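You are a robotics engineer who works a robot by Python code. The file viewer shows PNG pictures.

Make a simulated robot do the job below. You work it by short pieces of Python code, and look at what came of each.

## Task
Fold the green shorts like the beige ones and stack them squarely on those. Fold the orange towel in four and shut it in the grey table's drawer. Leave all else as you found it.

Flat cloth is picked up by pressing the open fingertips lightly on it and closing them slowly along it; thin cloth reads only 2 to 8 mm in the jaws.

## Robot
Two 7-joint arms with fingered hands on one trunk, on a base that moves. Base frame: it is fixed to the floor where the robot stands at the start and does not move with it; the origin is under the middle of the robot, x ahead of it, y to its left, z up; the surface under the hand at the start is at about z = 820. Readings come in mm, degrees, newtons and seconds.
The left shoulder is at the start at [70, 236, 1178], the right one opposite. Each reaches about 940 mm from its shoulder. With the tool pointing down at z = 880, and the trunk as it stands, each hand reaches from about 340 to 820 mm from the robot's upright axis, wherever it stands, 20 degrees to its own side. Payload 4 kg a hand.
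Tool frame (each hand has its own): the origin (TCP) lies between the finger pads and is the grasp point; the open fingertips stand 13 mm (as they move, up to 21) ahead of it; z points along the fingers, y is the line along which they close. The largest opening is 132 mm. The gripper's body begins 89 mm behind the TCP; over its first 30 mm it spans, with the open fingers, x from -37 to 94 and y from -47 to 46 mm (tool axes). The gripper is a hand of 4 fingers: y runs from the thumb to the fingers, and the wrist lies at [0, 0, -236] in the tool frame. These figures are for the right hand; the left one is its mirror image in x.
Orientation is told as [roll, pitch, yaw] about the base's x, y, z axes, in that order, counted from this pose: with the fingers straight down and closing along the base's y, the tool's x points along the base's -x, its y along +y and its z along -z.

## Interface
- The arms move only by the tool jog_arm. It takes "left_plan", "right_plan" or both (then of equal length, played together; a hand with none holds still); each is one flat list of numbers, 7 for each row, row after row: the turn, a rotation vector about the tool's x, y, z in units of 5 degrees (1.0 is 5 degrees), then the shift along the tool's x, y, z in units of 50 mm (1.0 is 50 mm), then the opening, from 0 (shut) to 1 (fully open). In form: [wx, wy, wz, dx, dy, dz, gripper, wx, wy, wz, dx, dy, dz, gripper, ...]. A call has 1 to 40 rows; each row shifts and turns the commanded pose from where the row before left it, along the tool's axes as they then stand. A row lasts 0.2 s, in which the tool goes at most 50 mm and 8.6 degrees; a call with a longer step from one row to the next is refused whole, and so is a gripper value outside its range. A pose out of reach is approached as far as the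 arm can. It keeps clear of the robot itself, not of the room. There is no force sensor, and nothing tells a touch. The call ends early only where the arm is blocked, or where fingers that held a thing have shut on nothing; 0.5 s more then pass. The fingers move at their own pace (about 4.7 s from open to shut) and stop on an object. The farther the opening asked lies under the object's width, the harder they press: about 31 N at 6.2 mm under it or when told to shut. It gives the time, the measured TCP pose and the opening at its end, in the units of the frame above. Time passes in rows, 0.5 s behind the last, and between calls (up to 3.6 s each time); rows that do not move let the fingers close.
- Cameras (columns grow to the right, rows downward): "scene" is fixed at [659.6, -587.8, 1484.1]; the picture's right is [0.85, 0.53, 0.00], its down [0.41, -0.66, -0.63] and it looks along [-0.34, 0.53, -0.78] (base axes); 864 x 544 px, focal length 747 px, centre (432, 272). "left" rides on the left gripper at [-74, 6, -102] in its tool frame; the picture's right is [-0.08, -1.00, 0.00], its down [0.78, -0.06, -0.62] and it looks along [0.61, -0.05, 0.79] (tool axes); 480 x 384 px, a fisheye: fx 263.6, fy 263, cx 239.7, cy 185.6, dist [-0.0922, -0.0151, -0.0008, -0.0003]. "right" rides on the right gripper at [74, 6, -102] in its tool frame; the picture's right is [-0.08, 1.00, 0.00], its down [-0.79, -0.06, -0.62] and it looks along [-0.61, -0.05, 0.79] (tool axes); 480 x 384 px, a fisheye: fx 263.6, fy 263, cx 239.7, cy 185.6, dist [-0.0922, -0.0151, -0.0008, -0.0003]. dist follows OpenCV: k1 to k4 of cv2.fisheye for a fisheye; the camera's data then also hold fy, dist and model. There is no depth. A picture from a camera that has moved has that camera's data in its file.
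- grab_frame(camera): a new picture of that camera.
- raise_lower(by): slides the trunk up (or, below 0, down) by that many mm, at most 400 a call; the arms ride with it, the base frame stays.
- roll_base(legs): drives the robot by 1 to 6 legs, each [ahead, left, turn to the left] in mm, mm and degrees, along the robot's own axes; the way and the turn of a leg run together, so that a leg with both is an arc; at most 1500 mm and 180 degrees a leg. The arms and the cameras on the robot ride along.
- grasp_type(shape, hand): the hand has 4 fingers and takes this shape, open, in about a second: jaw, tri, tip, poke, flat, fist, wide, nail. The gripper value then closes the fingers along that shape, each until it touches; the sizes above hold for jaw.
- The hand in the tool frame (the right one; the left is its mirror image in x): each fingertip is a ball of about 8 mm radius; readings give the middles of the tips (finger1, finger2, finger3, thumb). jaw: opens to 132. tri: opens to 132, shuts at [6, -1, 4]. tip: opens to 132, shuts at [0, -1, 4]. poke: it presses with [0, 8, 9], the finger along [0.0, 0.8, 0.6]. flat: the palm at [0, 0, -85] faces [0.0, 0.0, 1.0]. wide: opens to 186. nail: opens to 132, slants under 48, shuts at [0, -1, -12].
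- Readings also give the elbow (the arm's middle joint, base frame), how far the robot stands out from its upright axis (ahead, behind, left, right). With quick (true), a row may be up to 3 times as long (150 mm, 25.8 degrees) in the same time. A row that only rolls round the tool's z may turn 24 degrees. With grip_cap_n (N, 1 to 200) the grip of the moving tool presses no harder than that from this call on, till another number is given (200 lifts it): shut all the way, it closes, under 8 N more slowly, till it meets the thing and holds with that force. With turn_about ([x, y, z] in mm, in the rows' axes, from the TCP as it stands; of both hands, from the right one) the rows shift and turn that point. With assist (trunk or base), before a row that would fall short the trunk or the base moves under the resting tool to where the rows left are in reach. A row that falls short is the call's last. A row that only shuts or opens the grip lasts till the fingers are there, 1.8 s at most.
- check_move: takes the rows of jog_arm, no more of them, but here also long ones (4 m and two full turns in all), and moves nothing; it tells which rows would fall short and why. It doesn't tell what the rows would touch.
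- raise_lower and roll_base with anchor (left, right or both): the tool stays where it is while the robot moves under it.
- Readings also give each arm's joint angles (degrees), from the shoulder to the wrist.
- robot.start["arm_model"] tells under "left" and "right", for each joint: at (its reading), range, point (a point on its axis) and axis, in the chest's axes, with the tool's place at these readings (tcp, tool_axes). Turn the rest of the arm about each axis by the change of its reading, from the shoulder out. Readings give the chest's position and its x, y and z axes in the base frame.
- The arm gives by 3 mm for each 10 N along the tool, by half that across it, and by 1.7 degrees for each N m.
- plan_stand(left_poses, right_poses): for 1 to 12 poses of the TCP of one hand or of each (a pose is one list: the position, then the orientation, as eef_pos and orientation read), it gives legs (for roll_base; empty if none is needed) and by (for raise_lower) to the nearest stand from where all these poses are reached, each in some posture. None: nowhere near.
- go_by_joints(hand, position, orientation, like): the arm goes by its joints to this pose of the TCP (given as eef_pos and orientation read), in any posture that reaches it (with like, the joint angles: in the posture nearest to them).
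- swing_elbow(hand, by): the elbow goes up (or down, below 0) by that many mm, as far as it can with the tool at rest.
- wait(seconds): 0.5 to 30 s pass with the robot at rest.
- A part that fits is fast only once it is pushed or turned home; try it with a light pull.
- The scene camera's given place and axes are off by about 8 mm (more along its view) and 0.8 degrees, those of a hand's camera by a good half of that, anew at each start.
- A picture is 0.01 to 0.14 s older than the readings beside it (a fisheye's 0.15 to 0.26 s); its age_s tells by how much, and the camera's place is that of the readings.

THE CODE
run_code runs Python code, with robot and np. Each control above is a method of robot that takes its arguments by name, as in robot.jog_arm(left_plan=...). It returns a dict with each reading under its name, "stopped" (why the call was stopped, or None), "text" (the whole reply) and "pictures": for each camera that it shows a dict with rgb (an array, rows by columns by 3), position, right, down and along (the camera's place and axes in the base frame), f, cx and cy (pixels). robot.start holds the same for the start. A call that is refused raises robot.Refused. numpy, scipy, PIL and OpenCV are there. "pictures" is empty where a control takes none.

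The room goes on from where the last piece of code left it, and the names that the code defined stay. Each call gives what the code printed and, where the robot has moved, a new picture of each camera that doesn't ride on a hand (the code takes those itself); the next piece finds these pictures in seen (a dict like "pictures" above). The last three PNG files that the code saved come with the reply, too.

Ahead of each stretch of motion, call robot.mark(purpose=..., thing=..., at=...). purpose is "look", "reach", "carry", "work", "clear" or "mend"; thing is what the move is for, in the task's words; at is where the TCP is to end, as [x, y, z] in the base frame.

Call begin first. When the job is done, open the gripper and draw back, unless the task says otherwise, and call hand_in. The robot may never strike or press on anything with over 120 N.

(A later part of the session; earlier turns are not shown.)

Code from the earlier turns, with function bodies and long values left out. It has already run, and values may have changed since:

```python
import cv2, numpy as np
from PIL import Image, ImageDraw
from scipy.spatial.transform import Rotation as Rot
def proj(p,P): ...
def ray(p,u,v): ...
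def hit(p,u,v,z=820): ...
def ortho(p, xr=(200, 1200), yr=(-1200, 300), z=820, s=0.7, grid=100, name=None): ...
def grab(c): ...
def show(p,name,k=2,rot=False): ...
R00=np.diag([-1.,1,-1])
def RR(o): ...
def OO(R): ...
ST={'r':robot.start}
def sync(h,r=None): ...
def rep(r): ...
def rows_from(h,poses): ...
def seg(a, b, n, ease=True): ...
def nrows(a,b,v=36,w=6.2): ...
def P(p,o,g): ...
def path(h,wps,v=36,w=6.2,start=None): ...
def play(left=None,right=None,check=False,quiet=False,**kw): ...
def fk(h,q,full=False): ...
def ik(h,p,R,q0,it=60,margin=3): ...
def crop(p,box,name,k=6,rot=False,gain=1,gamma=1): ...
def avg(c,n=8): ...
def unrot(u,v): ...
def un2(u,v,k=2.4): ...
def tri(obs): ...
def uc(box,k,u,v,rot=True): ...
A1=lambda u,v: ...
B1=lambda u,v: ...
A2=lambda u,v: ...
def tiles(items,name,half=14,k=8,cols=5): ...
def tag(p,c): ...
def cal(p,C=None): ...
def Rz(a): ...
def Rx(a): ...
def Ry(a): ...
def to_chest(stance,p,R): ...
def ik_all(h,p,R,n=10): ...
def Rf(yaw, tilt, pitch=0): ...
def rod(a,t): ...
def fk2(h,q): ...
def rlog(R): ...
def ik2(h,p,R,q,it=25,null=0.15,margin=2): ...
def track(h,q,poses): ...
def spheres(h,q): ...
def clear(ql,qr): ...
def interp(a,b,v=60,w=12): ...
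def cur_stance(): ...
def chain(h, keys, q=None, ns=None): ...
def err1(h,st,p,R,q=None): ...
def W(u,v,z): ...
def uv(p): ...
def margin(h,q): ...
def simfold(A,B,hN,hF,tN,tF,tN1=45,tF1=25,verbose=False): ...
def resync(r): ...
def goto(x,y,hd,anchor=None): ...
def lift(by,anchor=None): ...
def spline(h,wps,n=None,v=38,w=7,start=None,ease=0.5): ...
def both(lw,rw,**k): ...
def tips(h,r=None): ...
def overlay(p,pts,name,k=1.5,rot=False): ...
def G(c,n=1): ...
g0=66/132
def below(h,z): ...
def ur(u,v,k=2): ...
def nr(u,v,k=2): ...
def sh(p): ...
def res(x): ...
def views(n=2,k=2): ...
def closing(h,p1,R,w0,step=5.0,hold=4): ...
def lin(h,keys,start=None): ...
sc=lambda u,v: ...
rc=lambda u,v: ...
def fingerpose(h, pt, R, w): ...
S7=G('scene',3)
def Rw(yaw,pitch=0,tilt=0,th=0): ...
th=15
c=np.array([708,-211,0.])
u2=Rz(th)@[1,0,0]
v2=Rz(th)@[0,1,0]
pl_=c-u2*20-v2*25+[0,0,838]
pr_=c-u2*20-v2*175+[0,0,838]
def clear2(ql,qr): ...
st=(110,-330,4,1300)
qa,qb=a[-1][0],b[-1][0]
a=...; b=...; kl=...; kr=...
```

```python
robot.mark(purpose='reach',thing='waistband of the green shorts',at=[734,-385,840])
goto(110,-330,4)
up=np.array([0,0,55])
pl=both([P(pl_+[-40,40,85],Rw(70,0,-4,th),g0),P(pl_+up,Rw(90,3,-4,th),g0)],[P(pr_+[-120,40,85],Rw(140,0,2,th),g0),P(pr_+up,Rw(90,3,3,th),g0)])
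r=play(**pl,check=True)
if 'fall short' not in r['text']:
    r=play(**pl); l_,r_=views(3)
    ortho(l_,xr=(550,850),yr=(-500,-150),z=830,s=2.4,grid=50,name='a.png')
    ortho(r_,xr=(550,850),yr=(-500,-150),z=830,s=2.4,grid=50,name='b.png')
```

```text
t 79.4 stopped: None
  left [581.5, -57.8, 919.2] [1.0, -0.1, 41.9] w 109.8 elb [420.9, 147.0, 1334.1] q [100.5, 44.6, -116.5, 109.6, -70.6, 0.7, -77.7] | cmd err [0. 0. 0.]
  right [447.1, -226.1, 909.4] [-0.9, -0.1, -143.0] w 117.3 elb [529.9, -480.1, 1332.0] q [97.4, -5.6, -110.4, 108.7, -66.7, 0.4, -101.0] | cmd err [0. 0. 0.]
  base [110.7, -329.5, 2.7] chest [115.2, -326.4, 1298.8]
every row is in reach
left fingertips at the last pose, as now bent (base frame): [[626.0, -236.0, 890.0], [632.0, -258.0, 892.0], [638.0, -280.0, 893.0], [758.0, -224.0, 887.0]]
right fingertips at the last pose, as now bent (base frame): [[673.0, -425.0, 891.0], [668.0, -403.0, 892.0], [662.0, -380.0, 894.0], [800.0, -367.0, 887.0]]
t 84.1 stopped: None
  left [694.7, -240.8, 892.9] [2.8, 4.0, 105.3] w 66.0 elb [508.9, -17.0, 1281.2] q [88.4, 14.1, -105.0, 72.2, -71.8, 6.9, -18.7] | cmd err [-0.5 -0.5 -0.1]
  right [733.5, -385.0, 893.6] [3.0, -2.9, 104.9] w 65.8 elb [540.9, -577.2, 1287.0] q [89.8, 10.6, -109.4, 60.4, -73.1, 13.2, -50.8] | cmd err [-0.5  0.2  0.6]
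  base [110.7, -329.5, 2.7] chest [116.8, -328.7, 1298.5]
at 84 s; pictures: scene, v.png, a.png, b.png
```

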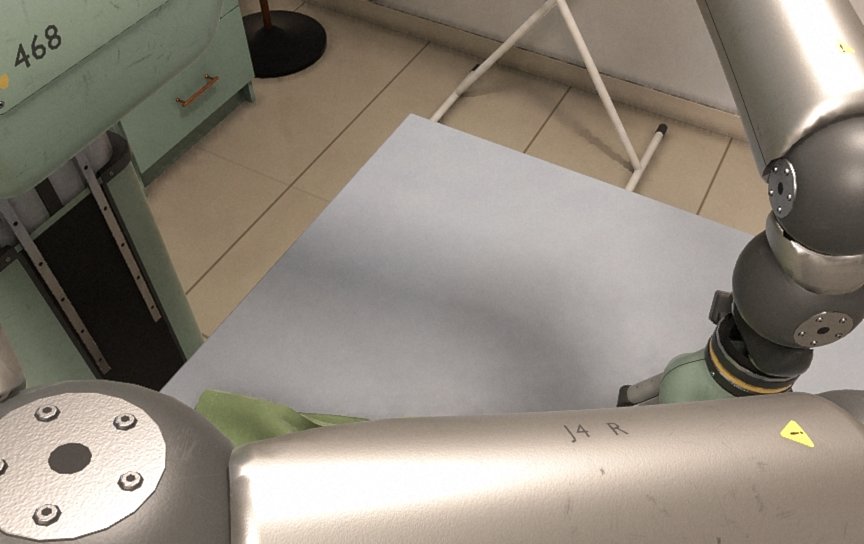

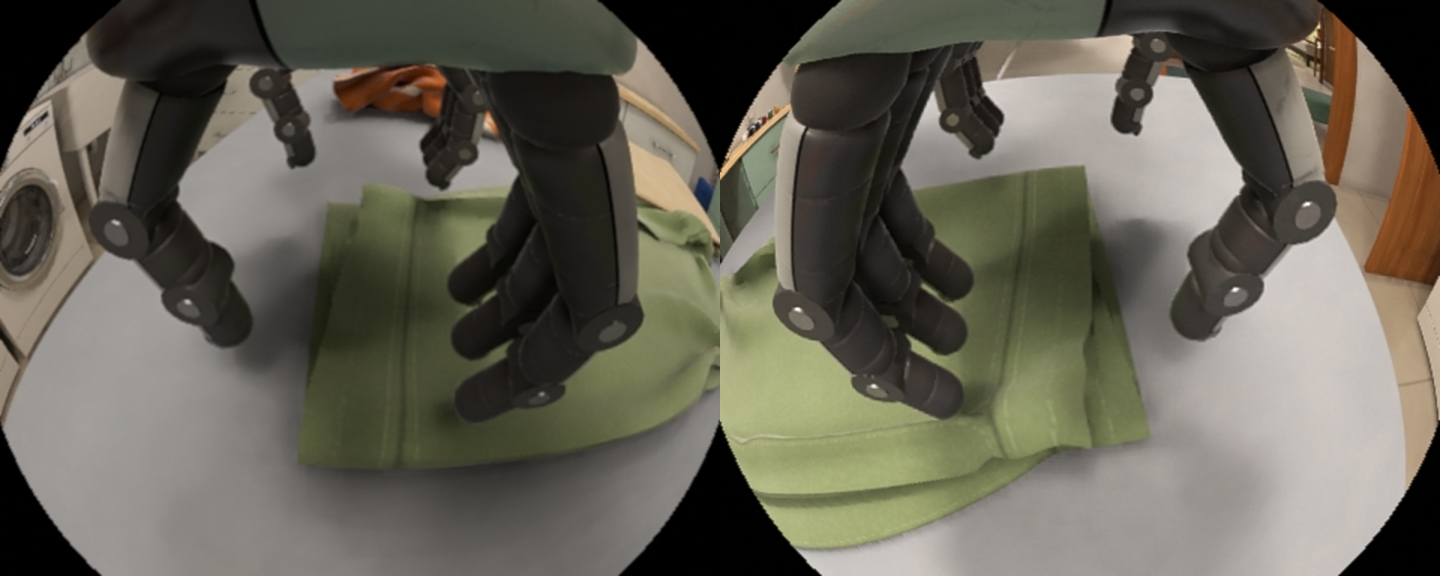

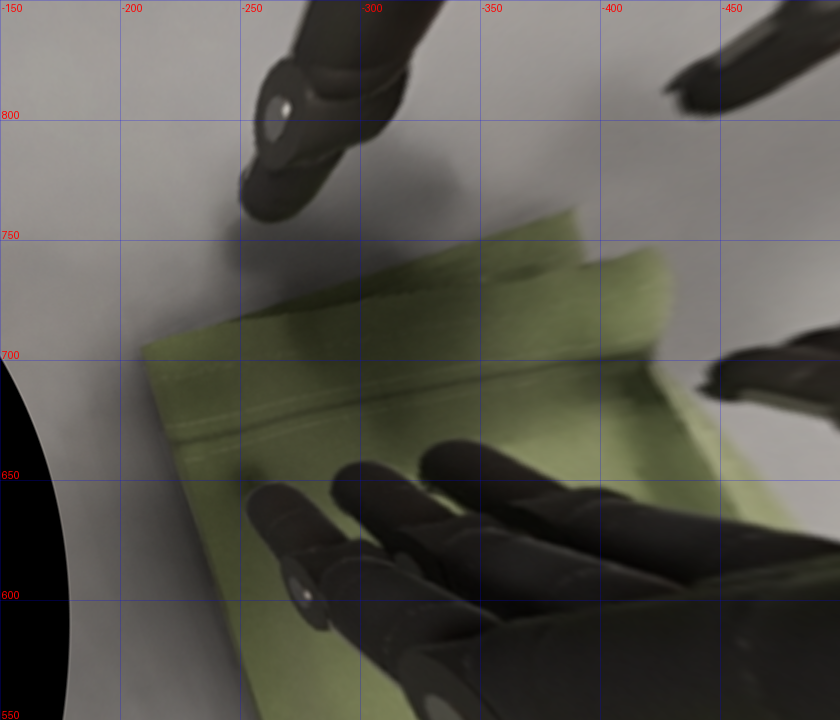

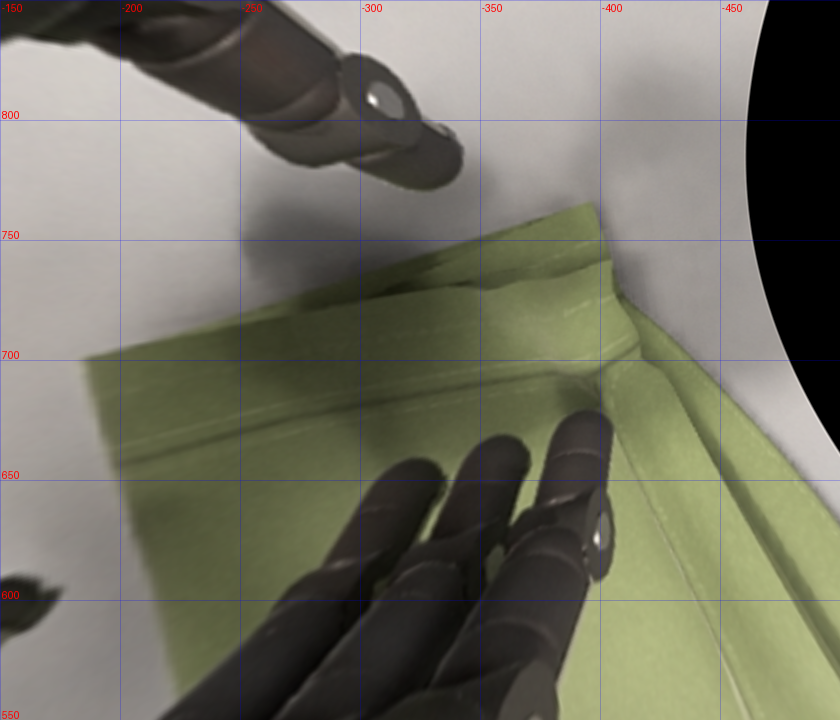

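```python
g2=52/132
pl_=np.array([689,-238.5,0]); pr_=np.array([733.5,-369.5,0]); Z=lambda z:np.array([0,0,z])
RLg=Rw(90,4,-2,th); RRg=Rw(90,4,2,th)
pl=both([P(pl_+Z(855),RLg,g2),P(pl_+Z(833),RLg,g2)],[P(pr_+Z(855),RRg,g2),P(pr_+Z(833.5),RRg,g2)],v=12)
r=play(**pl,check=True)
if 'fall short' not in r['text']:
    r=play(**pl); print(OO(RLg).round(1),OO(RRg).round(1)); print(tips('left').round(1),tips('right').round(1)); l_,r_=views()
```

```text
every row is in reach
left fingertips at the last pose, as now bent (base frame): [[643.0, -228.0, 830.0], [648.0, -250.0, 831.0], [654.0, -272.0, 832.0], [729.0, -228.0, 826.0]]
right fingertips at the last pose, as now bent (base frame): [[700.0, -402.0, 831.0], [693.0, -380.0, 832.0], [687.0, -358.0, 833.0], [774.0, -358.0, 829.0]]
t 85.7 stopped: None
  left [687.0, -239.8, 837.2] [3.7, 2.0, 105.0] w 51.5 elb [510.0, -41.0, 1248.9] q [83.2, 10.2, -108.3, 64.7, -69.0, 6.2, -22.0] | cmd err [-2.  -1.3  4.2]
  right [734.3, -369.1, 845.5] [3.4, -1.9, 104.8] w 52.6 elb [538.0, -536.0, 1254.1] q [84.6, 3.6, -113.0, 49.0, -70.1, 14.3, -53.6] | cmd err [ 0.8  0.4 12. ]
  base [110.7, -329.6, 2.7] chest [112.1, -328.7, 1299.4]
[  4.    2.  105.1] [  4.   -2.  104.9]
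[[ 648.7 -226.1  833.9]
 [ 654.8 -248.7  834.7]
 [ 660.1 -270.3  834.4]
 [ 721.  -231.6  831.7]] [[ 705.9 -401.3  841.9]
 [ 701.2 -377.3  841.3]
 [ 695.  -355.4  842.5]
 [ 767.2 -360.4  840.2]]
at 86 s; pictures: scene, v.png
```

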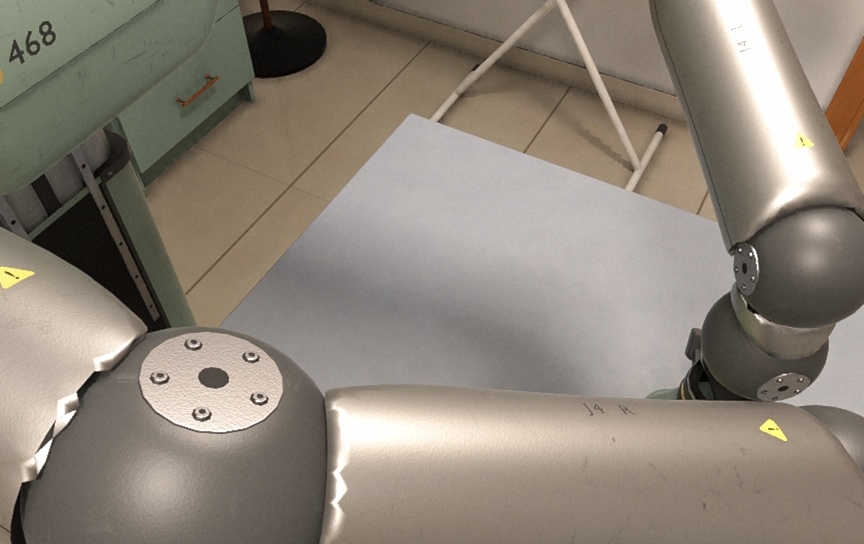

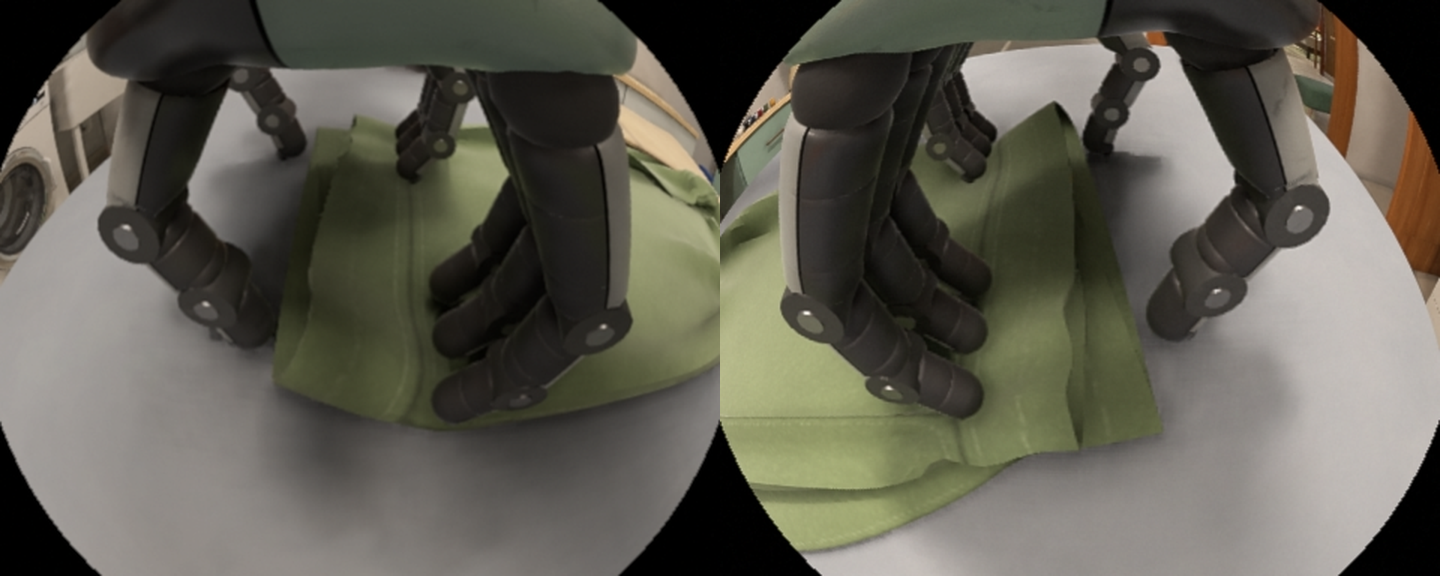

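```python
pr_=pr_+v2*15-u2*2
RRg=Rw(90,5,0,th); RLg=Rw(90,4,-5,th)
R_=lin('right',[(P(pr_-v2*13+Z(851),RRg,g2),2),(P(pr_+Z(850),RRg,g2),1),(P(pr_+Z(835),RRg,g2),3)])
L=lin('left',[(P(pl_+Z(834),RLg,g2),3),(P(pl_+Z(834),RLg,g2),3)])
r=play(left=L,right=R_,check=True)
if 'fall short' not in r['text']:
    r=play(left=L,right=R_); print(OO(RLg).round(1),OO(RRg).round(1)); print(tips('left').round(1),tips('right').round(1)); l_,r_=views()
```

```text
every row is in reach
left fingertips at the last pose, as now bent (base frame): [[650.0, -226.0, 830.0], [655.0, -248.0, 832.0], [661.0, -271.0, 834.0], [722.0, -231.0, 828.0]]
right fingertips at the last pose, as now bent (base frame): [[699.0, -387.0, 834.0], [694.0, -364.0, 834.0], [688.0, -342.0, 834.0], [759.0, -347.0, 830.0]]
t 87.3 stopped: None
  left [687.0, -239.3, 837.6] [3.9, 4.7, 105.1] w 51.9 elb [506.9, -25.0, 1247.1] q [82.9, 12.8, -107.1, 67.2, -67.2, 6.0, -22.3] | cmd err [-2.  -0.8  3.6]
  right [729.4, -354.0, 845.7] [4.1, 0.0, 105.1] w 52.8 elb [534.9, -513.0, 1253.2] q [84.5, -0.2, -113.9, 46.3, -71.8, 14.5, -53.0] | cmd err [ 1.7  1.5 10.7]
  base [110.7, -329.5, 2.7] chest [112.4, -328.5, 1298.9]
[  4.    5.  105.3] [  5.   0. 105.]
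[[ 648.2 -225.9  832.9]
 [ 655.2 -248.2  835.1]
 [ 660.1 -270.   835.9]
 [ 721.  -229.8  830.5]] [[ 701.1 -386.5  843.4]
 [ 695.1 -363.3  843.6]
 [ 689.4 -341.2  843.3]
 [ 762.4 -345.4  842.3]]
at 87 s; pictures: scene, v.png
```

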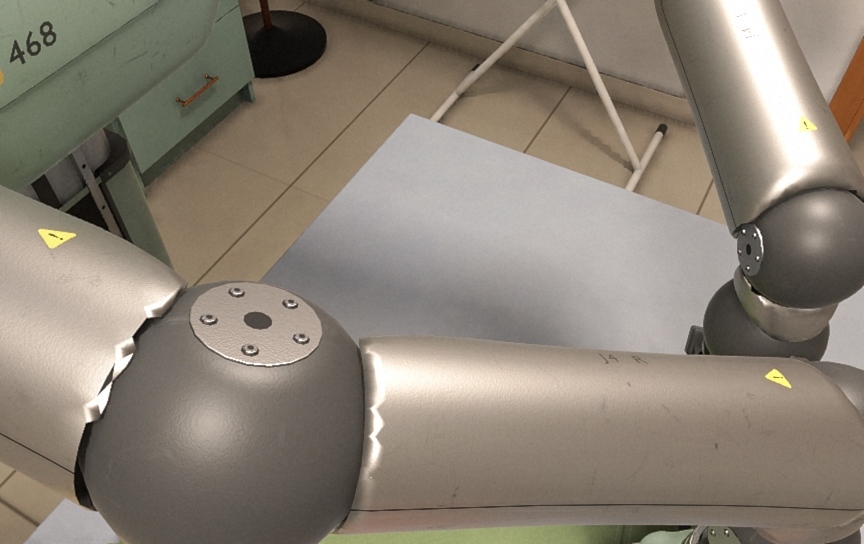

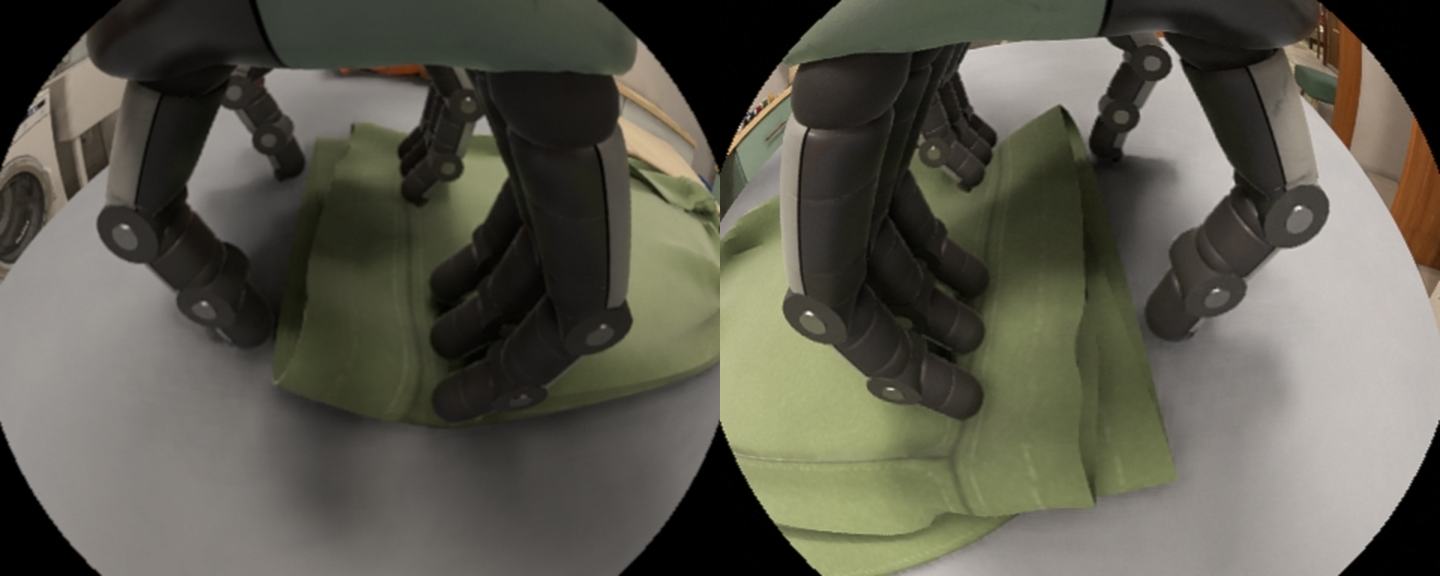

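```python
overlay(l_,np.r_[tips('left'),tips('right')],'a.png',3,True); overlay(r_,np.r_[tips('left'),tips('right')],'b.png',3,True)
for n in ['a.png','b.png']: Image.open(n).crop((300,100,1200,1000)).save(n)
print(tri([(l_,ur(317,140,1.5)),(r_,ur(457,483,1.5))]),tri([(l_,ur(273,383,1.5)),(r_,ur(340,105,1.5))]))
```

```text
(array([ 768.1, -396.9,  822. ]), [1.5, 1.5]) (array([ 694.8, -205.8,  849.4]), [1.4, 1.4])
at 87 s; pictures: a.png, b.png
```

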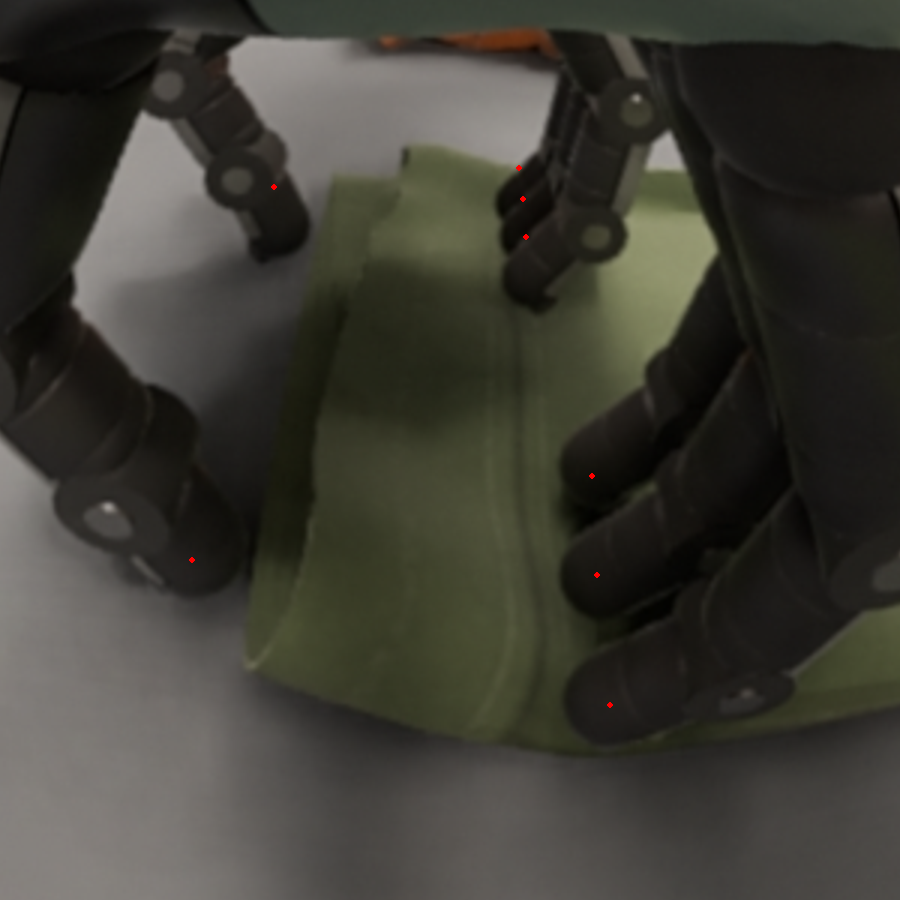

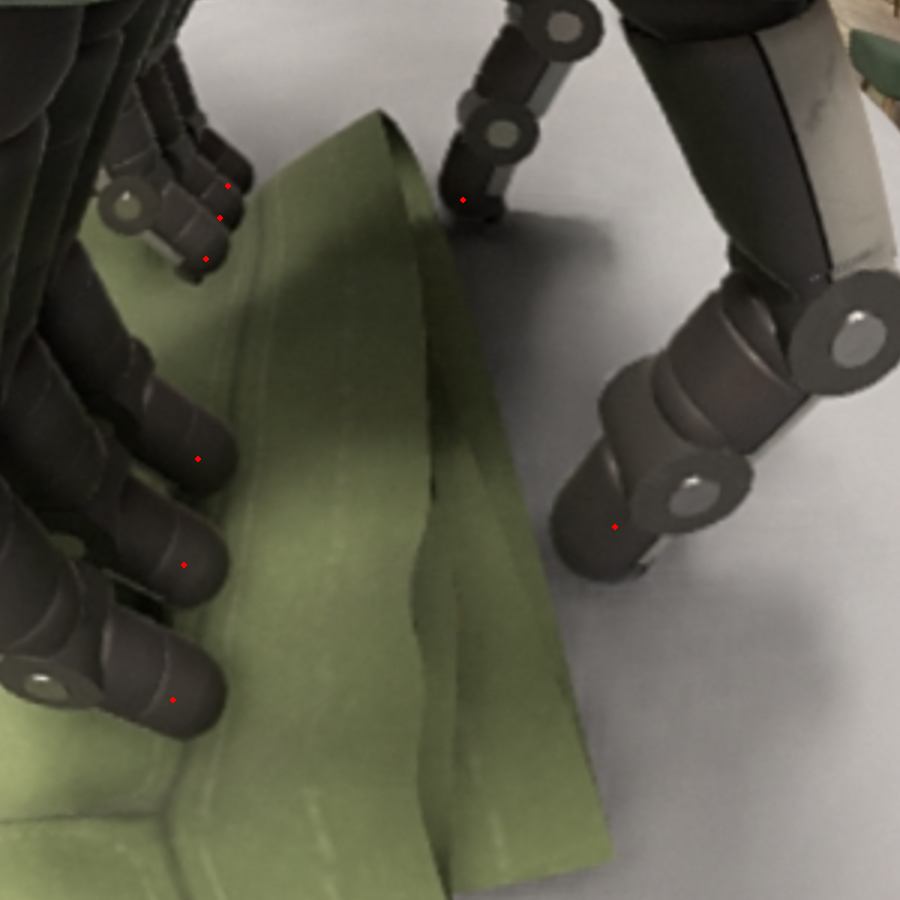

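```python
def closing2(h,pa,pb,Ra,Rb,w0,step=5.0,hold=4):
    ws=list(np.arange(w0-step,11,-step)); n=len(ws)+2; out=[]
    ps=seg((np.asarray(pa,float),Ra,0),(np.asarray(pb,float),Rb,0),n,False)
    for i in range(n+hold):
        p,R,_=ps[min(i,n-1)]; out.append((p,R,ws[i]/132 if i<len(ws) else 0.))
    return out
L=closing2('left',pl_+Z(834),pl_+Z(834.5),RLg,Rw(90,6,-5,th),52)
R_=closing2('right',pr_+Z(841),pr_+Z(841.5),Rw(90,3.5,0,th),Rw(90,6,0,th),52)
r=play(left=L,right=R_); print(r['left_fingertips'],r['right_fingertips']); l_,r_=views()
crop(l_,(170,70,380,330),'a.png',4,True,gamma=0.6); crop(r_,(170,70,380,330),'b.png',4,True,gamma=0.6)
```

```text
t 90.2 stopped: None
  left [688.6, -240.3, 837.2] [5.7, 5.0, 105.1] w 8.6 elb [508.1, -28.8, 1246.0] q [82.8, 12.1, -107.1, 64.9, -67.8, 8.5, -23.8] | cmd err [-0.4 -1.8  2.7]
  right [726.7, -353.7, 845.9] [6.0, -0.1, 105.2] w 9.5 elb [533.8, -504.1, 1252.0] q [84.4, -1.8, -114.8, 43.5, -73.3, 17.0, -54.4] | cmd err [-1.   1.8  4.4]
  base [110.7, -329.5, 2.7] chest [114.7, -328.6, 1298.4]
[[-21.9, 4.3, 2.5], [-0.4, 13.7, 4.5], [23.3, 6.2, 3.8], [-0.3, -5.9, -0.4]] [[23.4, 7.1, 2.4], [0.1, 14.9, 4.8], [-22.9, 5.9, 1.4], [-0.3, -2.6, -1.0]]
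at 90 s; pictures: scene, v.png, a.png, b.png
```

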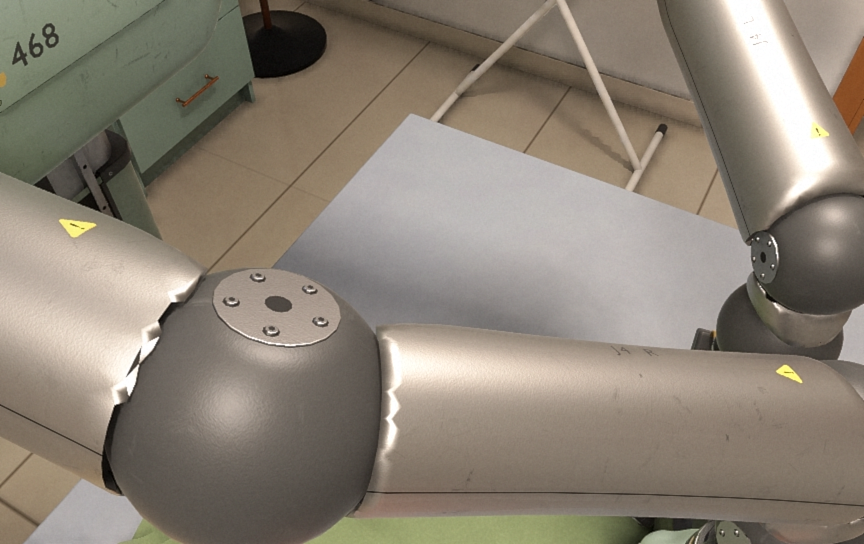

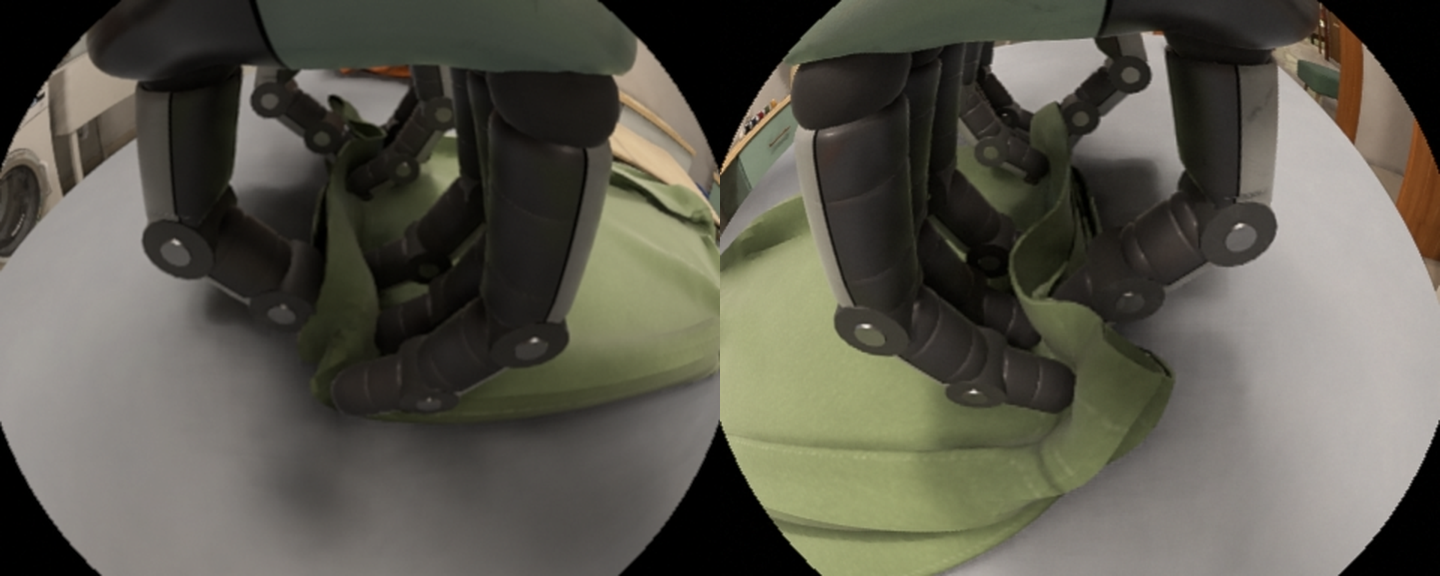

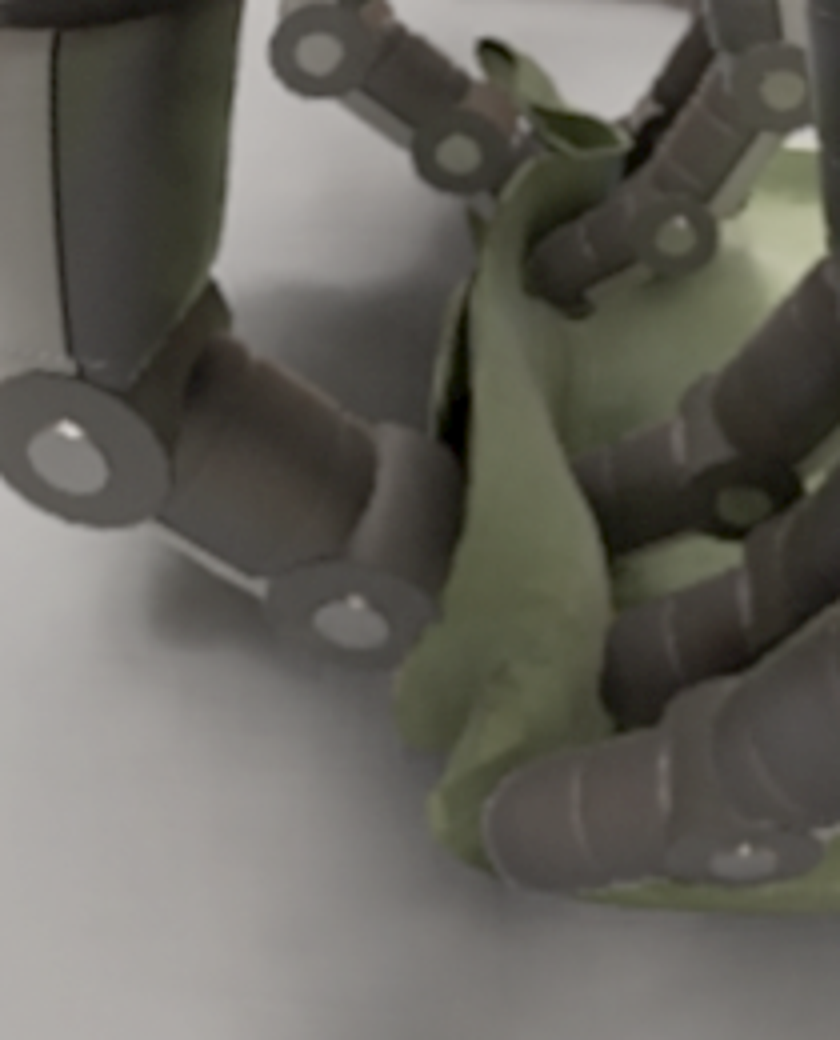

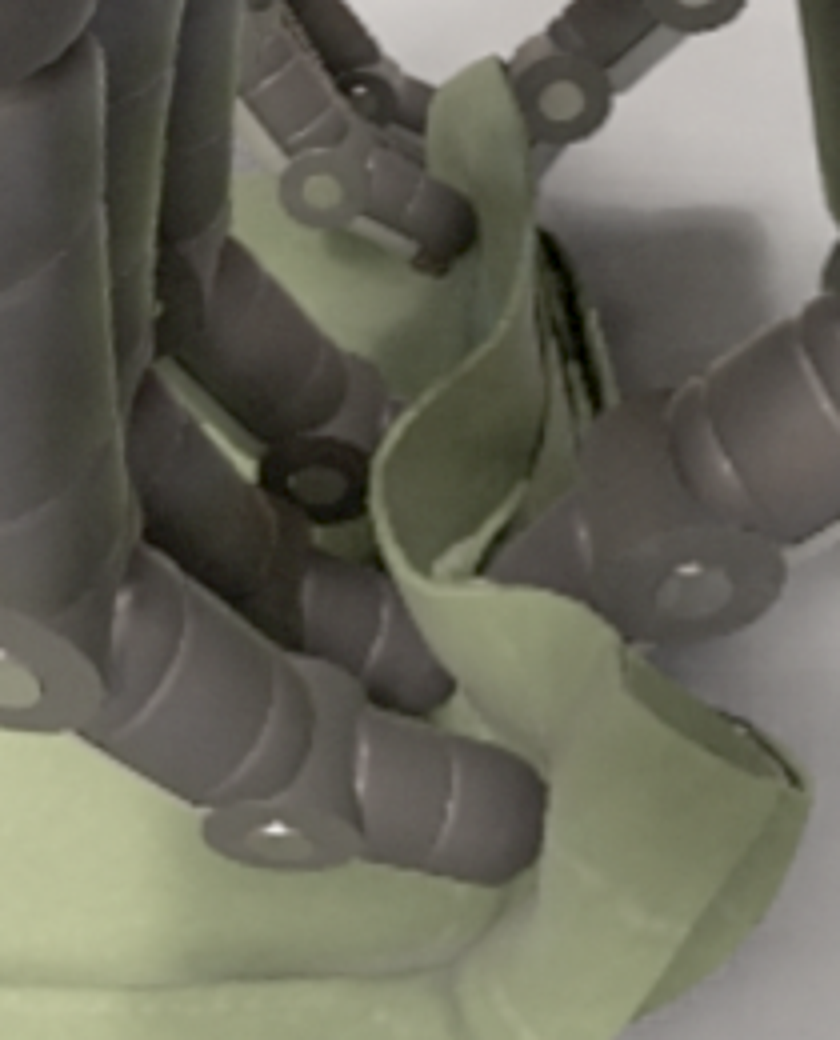

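```python
robot.mark(purpose='carry',thing='green shorts',at=[715,-300,1335])
sp=np.linalg.norm((pl_-pr_)[:2]); print(sp)
def pair(c,thd,pt,s=None,tl=-6,tr=5,g=0,dz=8):
    s=s or sp; v=Rz(thd)@[0,1,0]; c=np.asarray(c,float)
    return P(c+v*s/2,Rw(90,pt,tl,thd),g),P(c-v*s/2+Z(dz),Rw(90,pt,tr,thd),g)
ks=[pair([706,-297,900],16,-5,tl=-5,tr=2),pair([695,-300,1080],8,-35),pair([715,-300,1335],3,-60,dz=4)]
pl=both([k[0] for k in ks],[k[1] for k in ks],v=30)
r=play(**pl,check=True)
if 'fall short' not in r['text']:
    r=play(**pl); l_,r_=views(2)
```

```text
123.25714770359713
every row is in reach
left fingertips at the last pose, as now bent (base frame): [[711.0, -217.0, 1329.0], [707.0, -240.0, 1321.0], [709.0, -263.0, 1329.0], [714.0, -240.0, 1340.0]]
right fingertips at the last pose, as now bent (base frame): [[719.0, -385.0, 1331.0], [714.0, -362.0, 1324.0], [713.0, -339.0, 1334.0], [718.0, -362.0, 1342.0]]
t 94.1 stopped: None
  left [711.0, -240.7, 1334.0] [-59.9, 2.7, 87.5] w 4.0 elb [377.9, 49.8, 1539.9] q [139.4, 26.7, -103.8, 119.3, -71.9, -17.3, -0.3] | cmd err [-0.8 -2.2 -1. ]
  right [717.3, -360.4, 1338.3] [-59.8, -2.5, 97.8] w 2.2 elb [408.2, -679.0, 1546.1] q [141.2, 26.9, -105.3, 119.2, -71.1, -16.2, -0.3] | cmd err [-0.9  1.1 -0.7]
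  base [110.7, -329.5, 2.7] chest [114.9, -328.9, 1298.5]
at 94 s; pictures: scene, v.png
```

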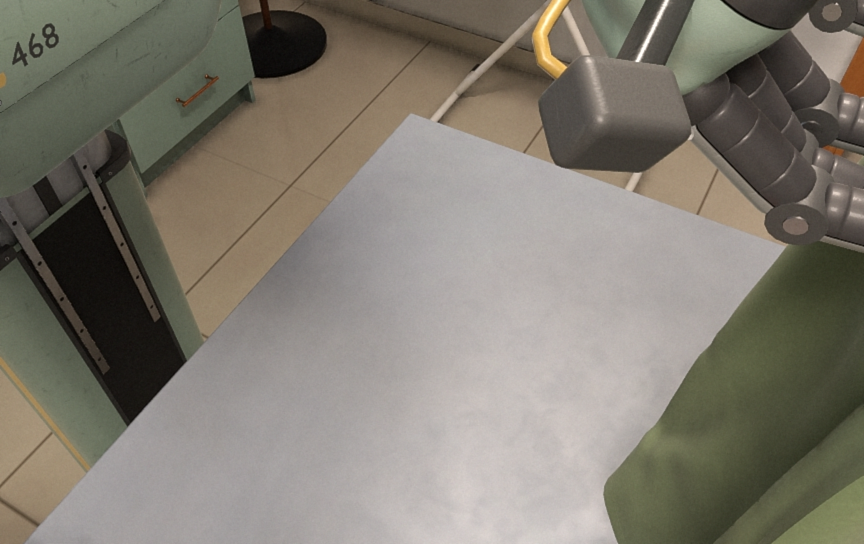

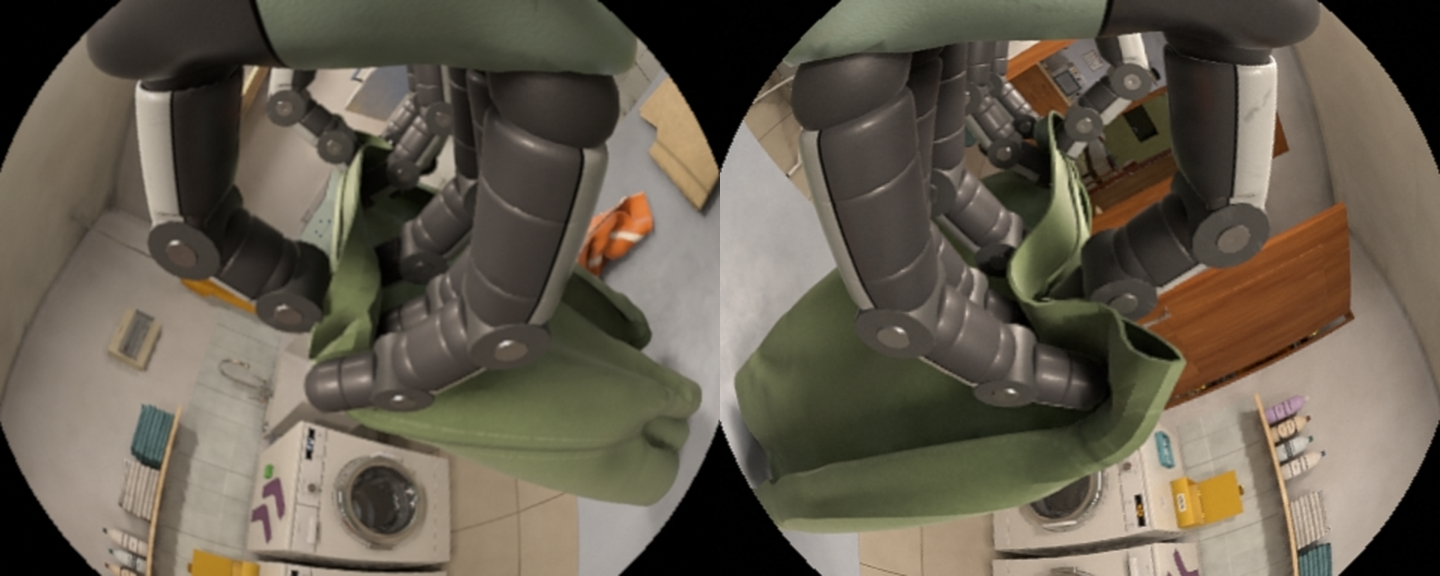

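```python
l_=G('left',5); r_=G('right',5)
crop(l_,(0,30,330,330),'a.png',3.4,True,gamma=0.7); crop(r_,(140,10,480,330),'b.png',3.2,True,gamma=0.7)
r=robot.wait(seconds=0.5) if False else None
print(ST['r']['left_fingertips'],ST['r']['right_fingertips'])
```

```text
[[-23.1, -3.6, -0.3], [0.1, 14.3, 4.9], [22.8, 4.1, 2.3], [-0.1, -3.5, -0.4]] [[23.5, -1.1, -0.2], [-0.1, 16.4, 6.8], [-22.9, 2.1, 2.5], [-0.1, -0.7, -0.9]]
at 98 s; pictures: a.png, b.png
```

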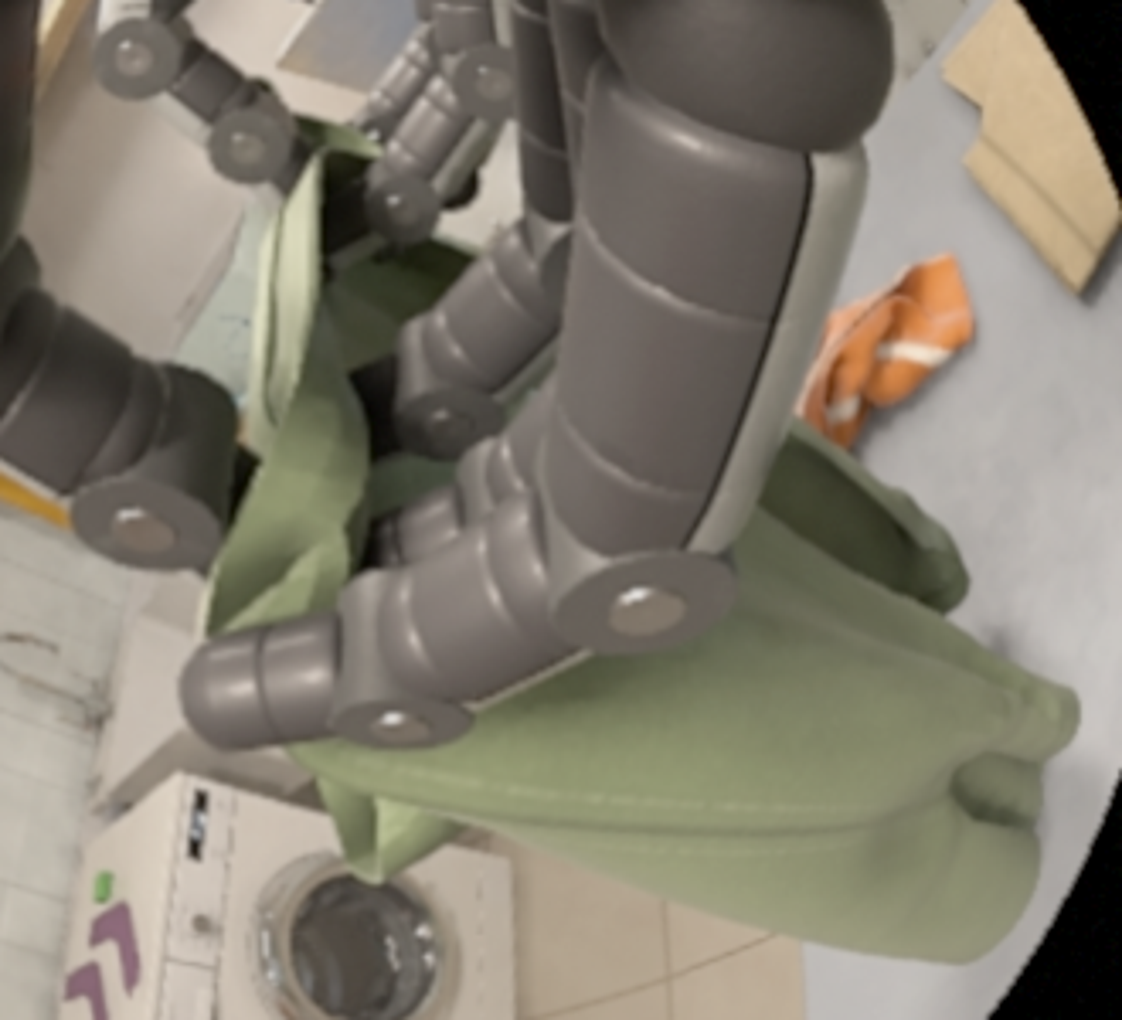

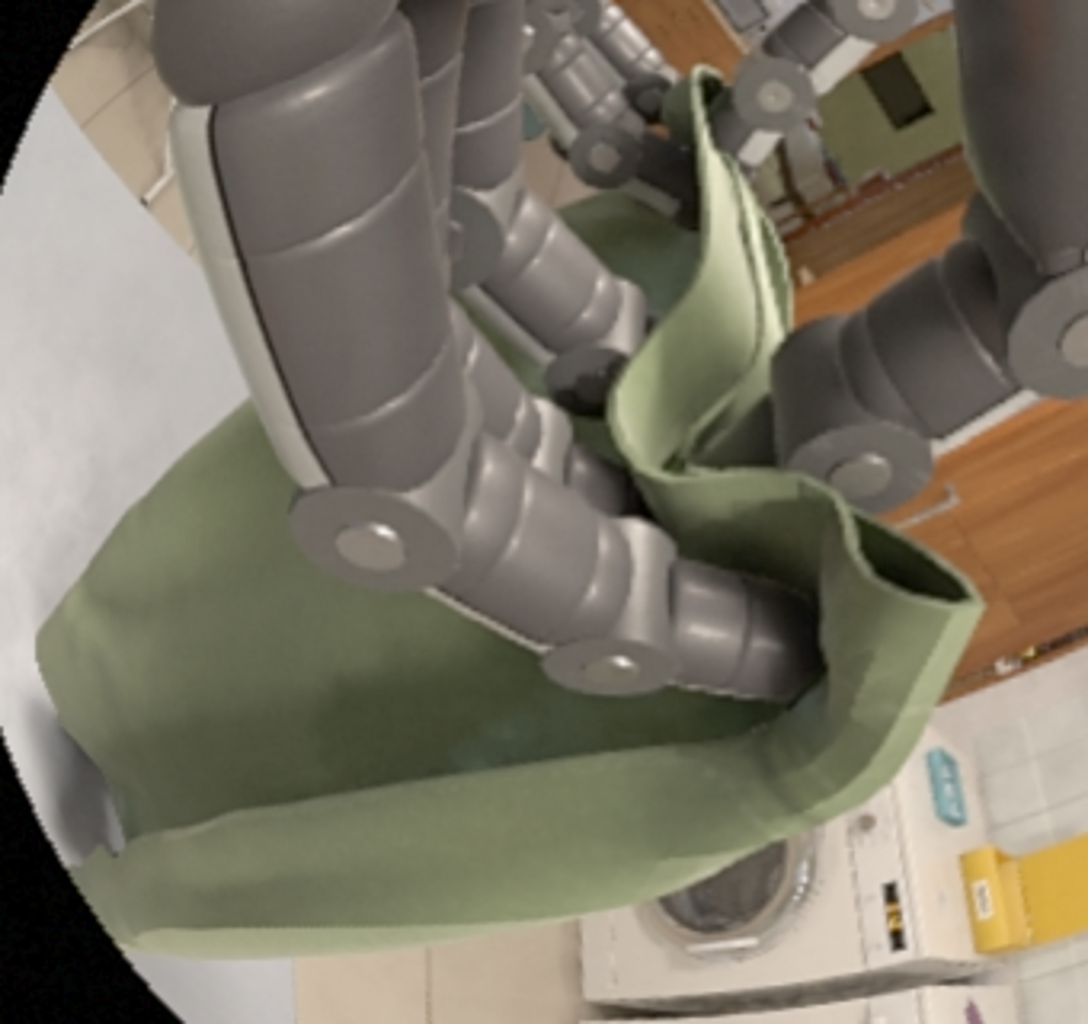

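```python
def Rdir(z,y):
    z=np.array(z,float); z/=np.linalg.norm(z); y=np.array(y,float); y-=z*(y@z); y/=np.linalg.norm(y); return np.stack([np.cross(y,z),y,z],1)
def show_chain(kl,kr,ql=None,qr=None):
    a=chain('left',kl,ql); b=chain('right',kr,qr)
    for x,y in zip(a,b): print('  L',x[0].round(),round(x[1]),round(x[2]),' R',y[0].round(),round(y[1]),round(y[2]),clear2(x[0],y[0]))
    return a[-1][0],b[-1][0]
phi=60; uu=Rz(phi)@[1,0,0]; vv=Rz(phi)@[0,-1,0]  # vv: from the fold to the side seams
def Rline(yawrel,tilt,lay):
    # tilt>0: fingers point toward the hem; lay>0: fingers point toward the side seams
    return Rot.from_rotvec(uu*np.radians(-lay)).as_matrix()@Rot.from_rotvec(vv*np.radians(-tilt)).as_matrix()@Rz(phi+yawrel)@R00
print(Rline(180,30,0).round(2),Rline(180,0,30)[:,2].round(2),vv)
for st in [(-20,0,-20,1455),(-60,20,-20,1455),(-60,20,-30,1455)]:
    s0=(110,-330,2.7,1455); H=np.array([600,-70,0.])
    C=np.array([430,-190,0.]); Wc=C+uu*270; Hm=C-uu*165+vv*25
    st2=st[:3]+(1330,)
    kl=[(s0,np.array([690,-200,1340]),Rw(90,-15,0,3)),(st,H+Z(1340),Rline(180,0,0)),(st,H+Z(1340),Rline(180,0,0)),(st,Wc+vv*300+Z(1170),Rline(180,45,0)),(st2,Wc+vv*300+Z(1170),Rline(180,45,0)),(st2,Wc+vv*150+Z(1010),Rline(180,45,20)),(st2,Wc+Z(870),Rline(180,30,40))]
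    for yr in [0,180]:
        kr=[(s0,np.array([560,-560,1150]),Rw(90,-30,20,3)),(st,H-uu*220+Z(930),Rline(yr,-50,0)),(st,H-uu*80+Z(910),Rline(yr,-55,0)),(st,Hm+vv*300+Z(1170),Rline(yr,0,10)),(st2,Hm+vv*300+Z(1170),Rline(yr,0,10)),(st2,Hm+vv*150+Z(1010),Rline(yr,0,25)),(st2,Hm+Z(865),Rline(yr,0,45))]
        print(st,yr); show_chain(kl,kr)
```

```text
[[ 0.43  0.87 -0.25]
 [ 0.75 -0.5  -0.43]
 [-0.5   0.   -0.87]] [ 0.43 -0.25 -0.87] [ 0.8660254 -0.5        0.       ]
(-20, 0, -20, 1455) 0
  L [ 129.   21. -113.   95.  -74.   21.  -17.] 0 0  R [ 28.  85. -38. 139. -52. -17. -53.] 4 1 (331, (0, 0))
  L [ 128.   14. -124.   72.  -80.   42.  131.] 0 0  R [ 38.  32. -54.  67. -53.   8. -71.] 0 0 (331, (0, 0))
  L [ 128.   13. -125.   73.  -79.   42.  132.] 0 0  R [ 43.  13. -60.  49. -45.  11. -73.] 0 0 (314, (16, 9))
  L [  87.   14. -136.   16.    0.   84.  161.] 85 85  R [  97.    1. -145.   21.  -60.   47.  -45.] 3 3 (326, (17, 9))
  L [  91.   10. -135.    4.    0.   96.  167.] 81 79  R [ 106.   -1. -145.   17.  -74.   53.  -57.] 18 18 (323, (17, 9))
  L [  98.   39. -135.   65.   -6.   52.  134.] 38 0  R [  96.   39. -104.   99.  -70.  -20.  -22.] 0 0 (331, (0, 0))
  L [  78.   66. -125.  102.   -0.    5.   98.] 1 0  R [  75.   38. -120.  120.  -53.  -74.   -8.] 0 0 (331, (0, 0))
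(-20, 0, -20, 1455) 180
  L [ 129.   21. -113.   95.  -74.   21.  -17.] 0 0  R [ 28.  85. -38. 139. -52. -17. -53.] 4 1 (331, (0, 0))
  L [ 128.   14. -124.   72.  -80.   42.  131.] 0 0  R [  62.   16. -145.   33.   42.   47. -170.] 66 66 (331, (0, 0))
  L [ 128.   13. -125.   73.  -79.   42.  132.] 0 0  R [  62.    3. -145.   33.   33.   34. -170.] 57 32 (294, (16, 17))
  L [  87.   14. -136.   16.    0.   84.  161.] 85 85  R [ 119.   15. -145.   84.  -39.   11. -170.] 154 154 (255, (16, 17))
  L [  91.   10. -135.    4.    0.   96.  167.] 81 79  R [ 129.    8. -145.   75.  -46.   29. -170.] 162 162 (235, (16, 17))
  L [  98.   39. -135.   65.   -6.   52.  134.] 38 0  R [ 122.   16. -145.  107.  -46.  -10. -170.] 129 51 (289, (16, 17))
  L [  78.   66. -125.  102.   -0.    5.   98.] 1 0  R [  90.   17. -142.  119.  -62.  -66. -153.] 29 0 (299, (17, 17))
(-60, 20, -20, 1455) 0
  L [ 129.   21. -113.   95.  -74.   21.  -17.] 0 0  R [ 28.  85. -38. 139. -52. -17. -53.] 4 1 (331, (0, 0))
  L [ 123.    4. -132.   53.  -82.   49.  120.] 0 0  R [ 46.  26. -57.  51. -56.  13. -76.] 1 0 (331, (0, 0))
  L [ 124.    4. -133.   54.  -80.   50.  121.] 0 0  R [ 53.   3. -68.  22. -46.  25. -77.] 0 0 (294, (16, 9))
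  L [  83.    9. -136.    4.    0.   87.  162.] 121 121  R [  99.    4. -145.   26.  -51.   45.  -38.] 40 40 (326, (17, 9))
  L [  95.   14. -135.   16.    0.   87.  168.] 117 115  R [ 104.   -1. -145.   14.  -68.   54.  -53.] 49 49 (321, (17, 9))
  L [  93.   31. -134.   48.   -2.   60.  138.] 74 0  R [ 100.   34. -112.   89.  -63.  -14.  -26.] 1 0 (331, (0, 0))
  L [  80.   60. -126.   95.   -0.    8.  102.] 1 0  R [  78.   38. -123.  115.  -40.  -68.  -20.] 0 0 (331, (0, 0))
(-60, 20, -20, 1455) 180
  L [ 129.   21. -113.   95.  -74.   21.  -17.] 0 0  R [ 28.  85. -38. 139. -52. -17. -53.] 4 1 (331, (0, 0))
  L [ 123.    4. -132.   53.  -82.   49.  120.] 0 0  R [  63.   15. -145.   29.   38.   47. -170.] 41 41 (331, (0, 0))
  L [ 124.    4. -133.   54.  -80.   50.  121.] 0 0  R [  62.    2. -145.   28.   31.   35. -170.] 31 6 (283, (16, 17))
  L [  83.    9. -136.    4.    0.   87.  162.] 121 121  R [  83.   14. -145.    4.   14.   75. -170.] 193 193 (331, (0, 0))
  L [  95.   14. -135.   16.    0.   87.  168.] 117 115  R [  93.   15. -145.    4.   14.   85. -170.] 193 193 (331, (0, 0))
  L [  93.   31. -134.   48.   -2.   60.  138.] 74 0  R [  77.   18. -145.    4.   28.   77. -170.] 242 242 (331, (0, 0))
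  L [  80.   60. -126.   95.   -0.    8.  102.] 1 0  R [  49.   25. -145.    4.   56.   41. -170.] 333 333 (331, (0, 0))
(-60, 20, -30, 1455) 0
  L [ 129.   21. -113.   95.  -74.   21.  -17.] 0 0  R [ 28.  85. -38. 139. -52. -17. -53.] 4 1 (331, (0, 0))
  L [ 128.   22. -130.   71.  -82.   40.  129.] 0 0  R [ 57.   5. -70.  24. -59.  24. -84.] 0 0 (331, (0, 0))
  L [ 129.   22. -130.   71.  -81.   41.  129.] 0 0  R [  55.  -15. -123.    6.   -0.   52.  -21.] 10 10 (301, (16, 9))
  L [  87.   25. -136.   16.    0.   84.  161.] 91 91  R [  96.   -8. -145.   21.  -48.   46.  -36.] 69 69 (323, (0, 1))
  L [  91.   21. -135.    4.    0.   96.  167.] 88 85  R [ 109.   -6. -145.   29.  -49.   54.  -33.] 85 85 (325, (16, 16))
  L [ 100.   48. -140.   63.   -2.   54.  136.] 43 0  R [  94.   20. -103.   76.  -66.  -15.  -35.] 33 0 (331, (0, 0))
  L [  79.   74. -128.  101.    3.    6.  100.] 0 0  R [  76.   29. -118.  108.  -37.  -64.  -30.] 0 0 (331, (0, 0))
(-60, 20, -30, 1455) 180
  L [ 129.   21. -113.   95.  -74.   21.  -17.] 0 0  R [ 28.  85. -38. 139. -52. -17. -53.] 4 1 (331, (0, 0))
  L [ 128.   22. -130.   71.  -82.   40.  129.] 0 0  R [  55.   -2. -145.    4.   38.   58. -166.] 21 19 (331, (0, 0))
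  L [ 129.   22. -130.   71.  -81.   41.  129.] 0 0  R [  54.  -13. -145.    6.   27.   46. -170.] 15 15 (274, (16, 17))
  L [  87.   25. -136.   16.    0.   84.  161.] 91 91  R [  84.    3. -145.    4.    9.   72. -170.] 204 204 (331, (0, 0))
  L [  91.   21. -135.    4.    0.   96.  167.] 88 85  R [  94.    3. -145.    4.   10.   81. -170.] 201 196 (331, (0, 0))
  L [ 100.   48. -140.   63.   -2.   54.  136.] 43 0  R [  79.    6. -145.    4.   23.   75. -170.] 237 237 (331, (0, 0))
  L [  79.   74. -128.  101.    3.    6.  100.] 0 0  R [  55.   15. -145.    4.   51.   48. -170.] 331 331 (331, (0, 0))
at 98 s; pictures: none, as the robot has not moved
```

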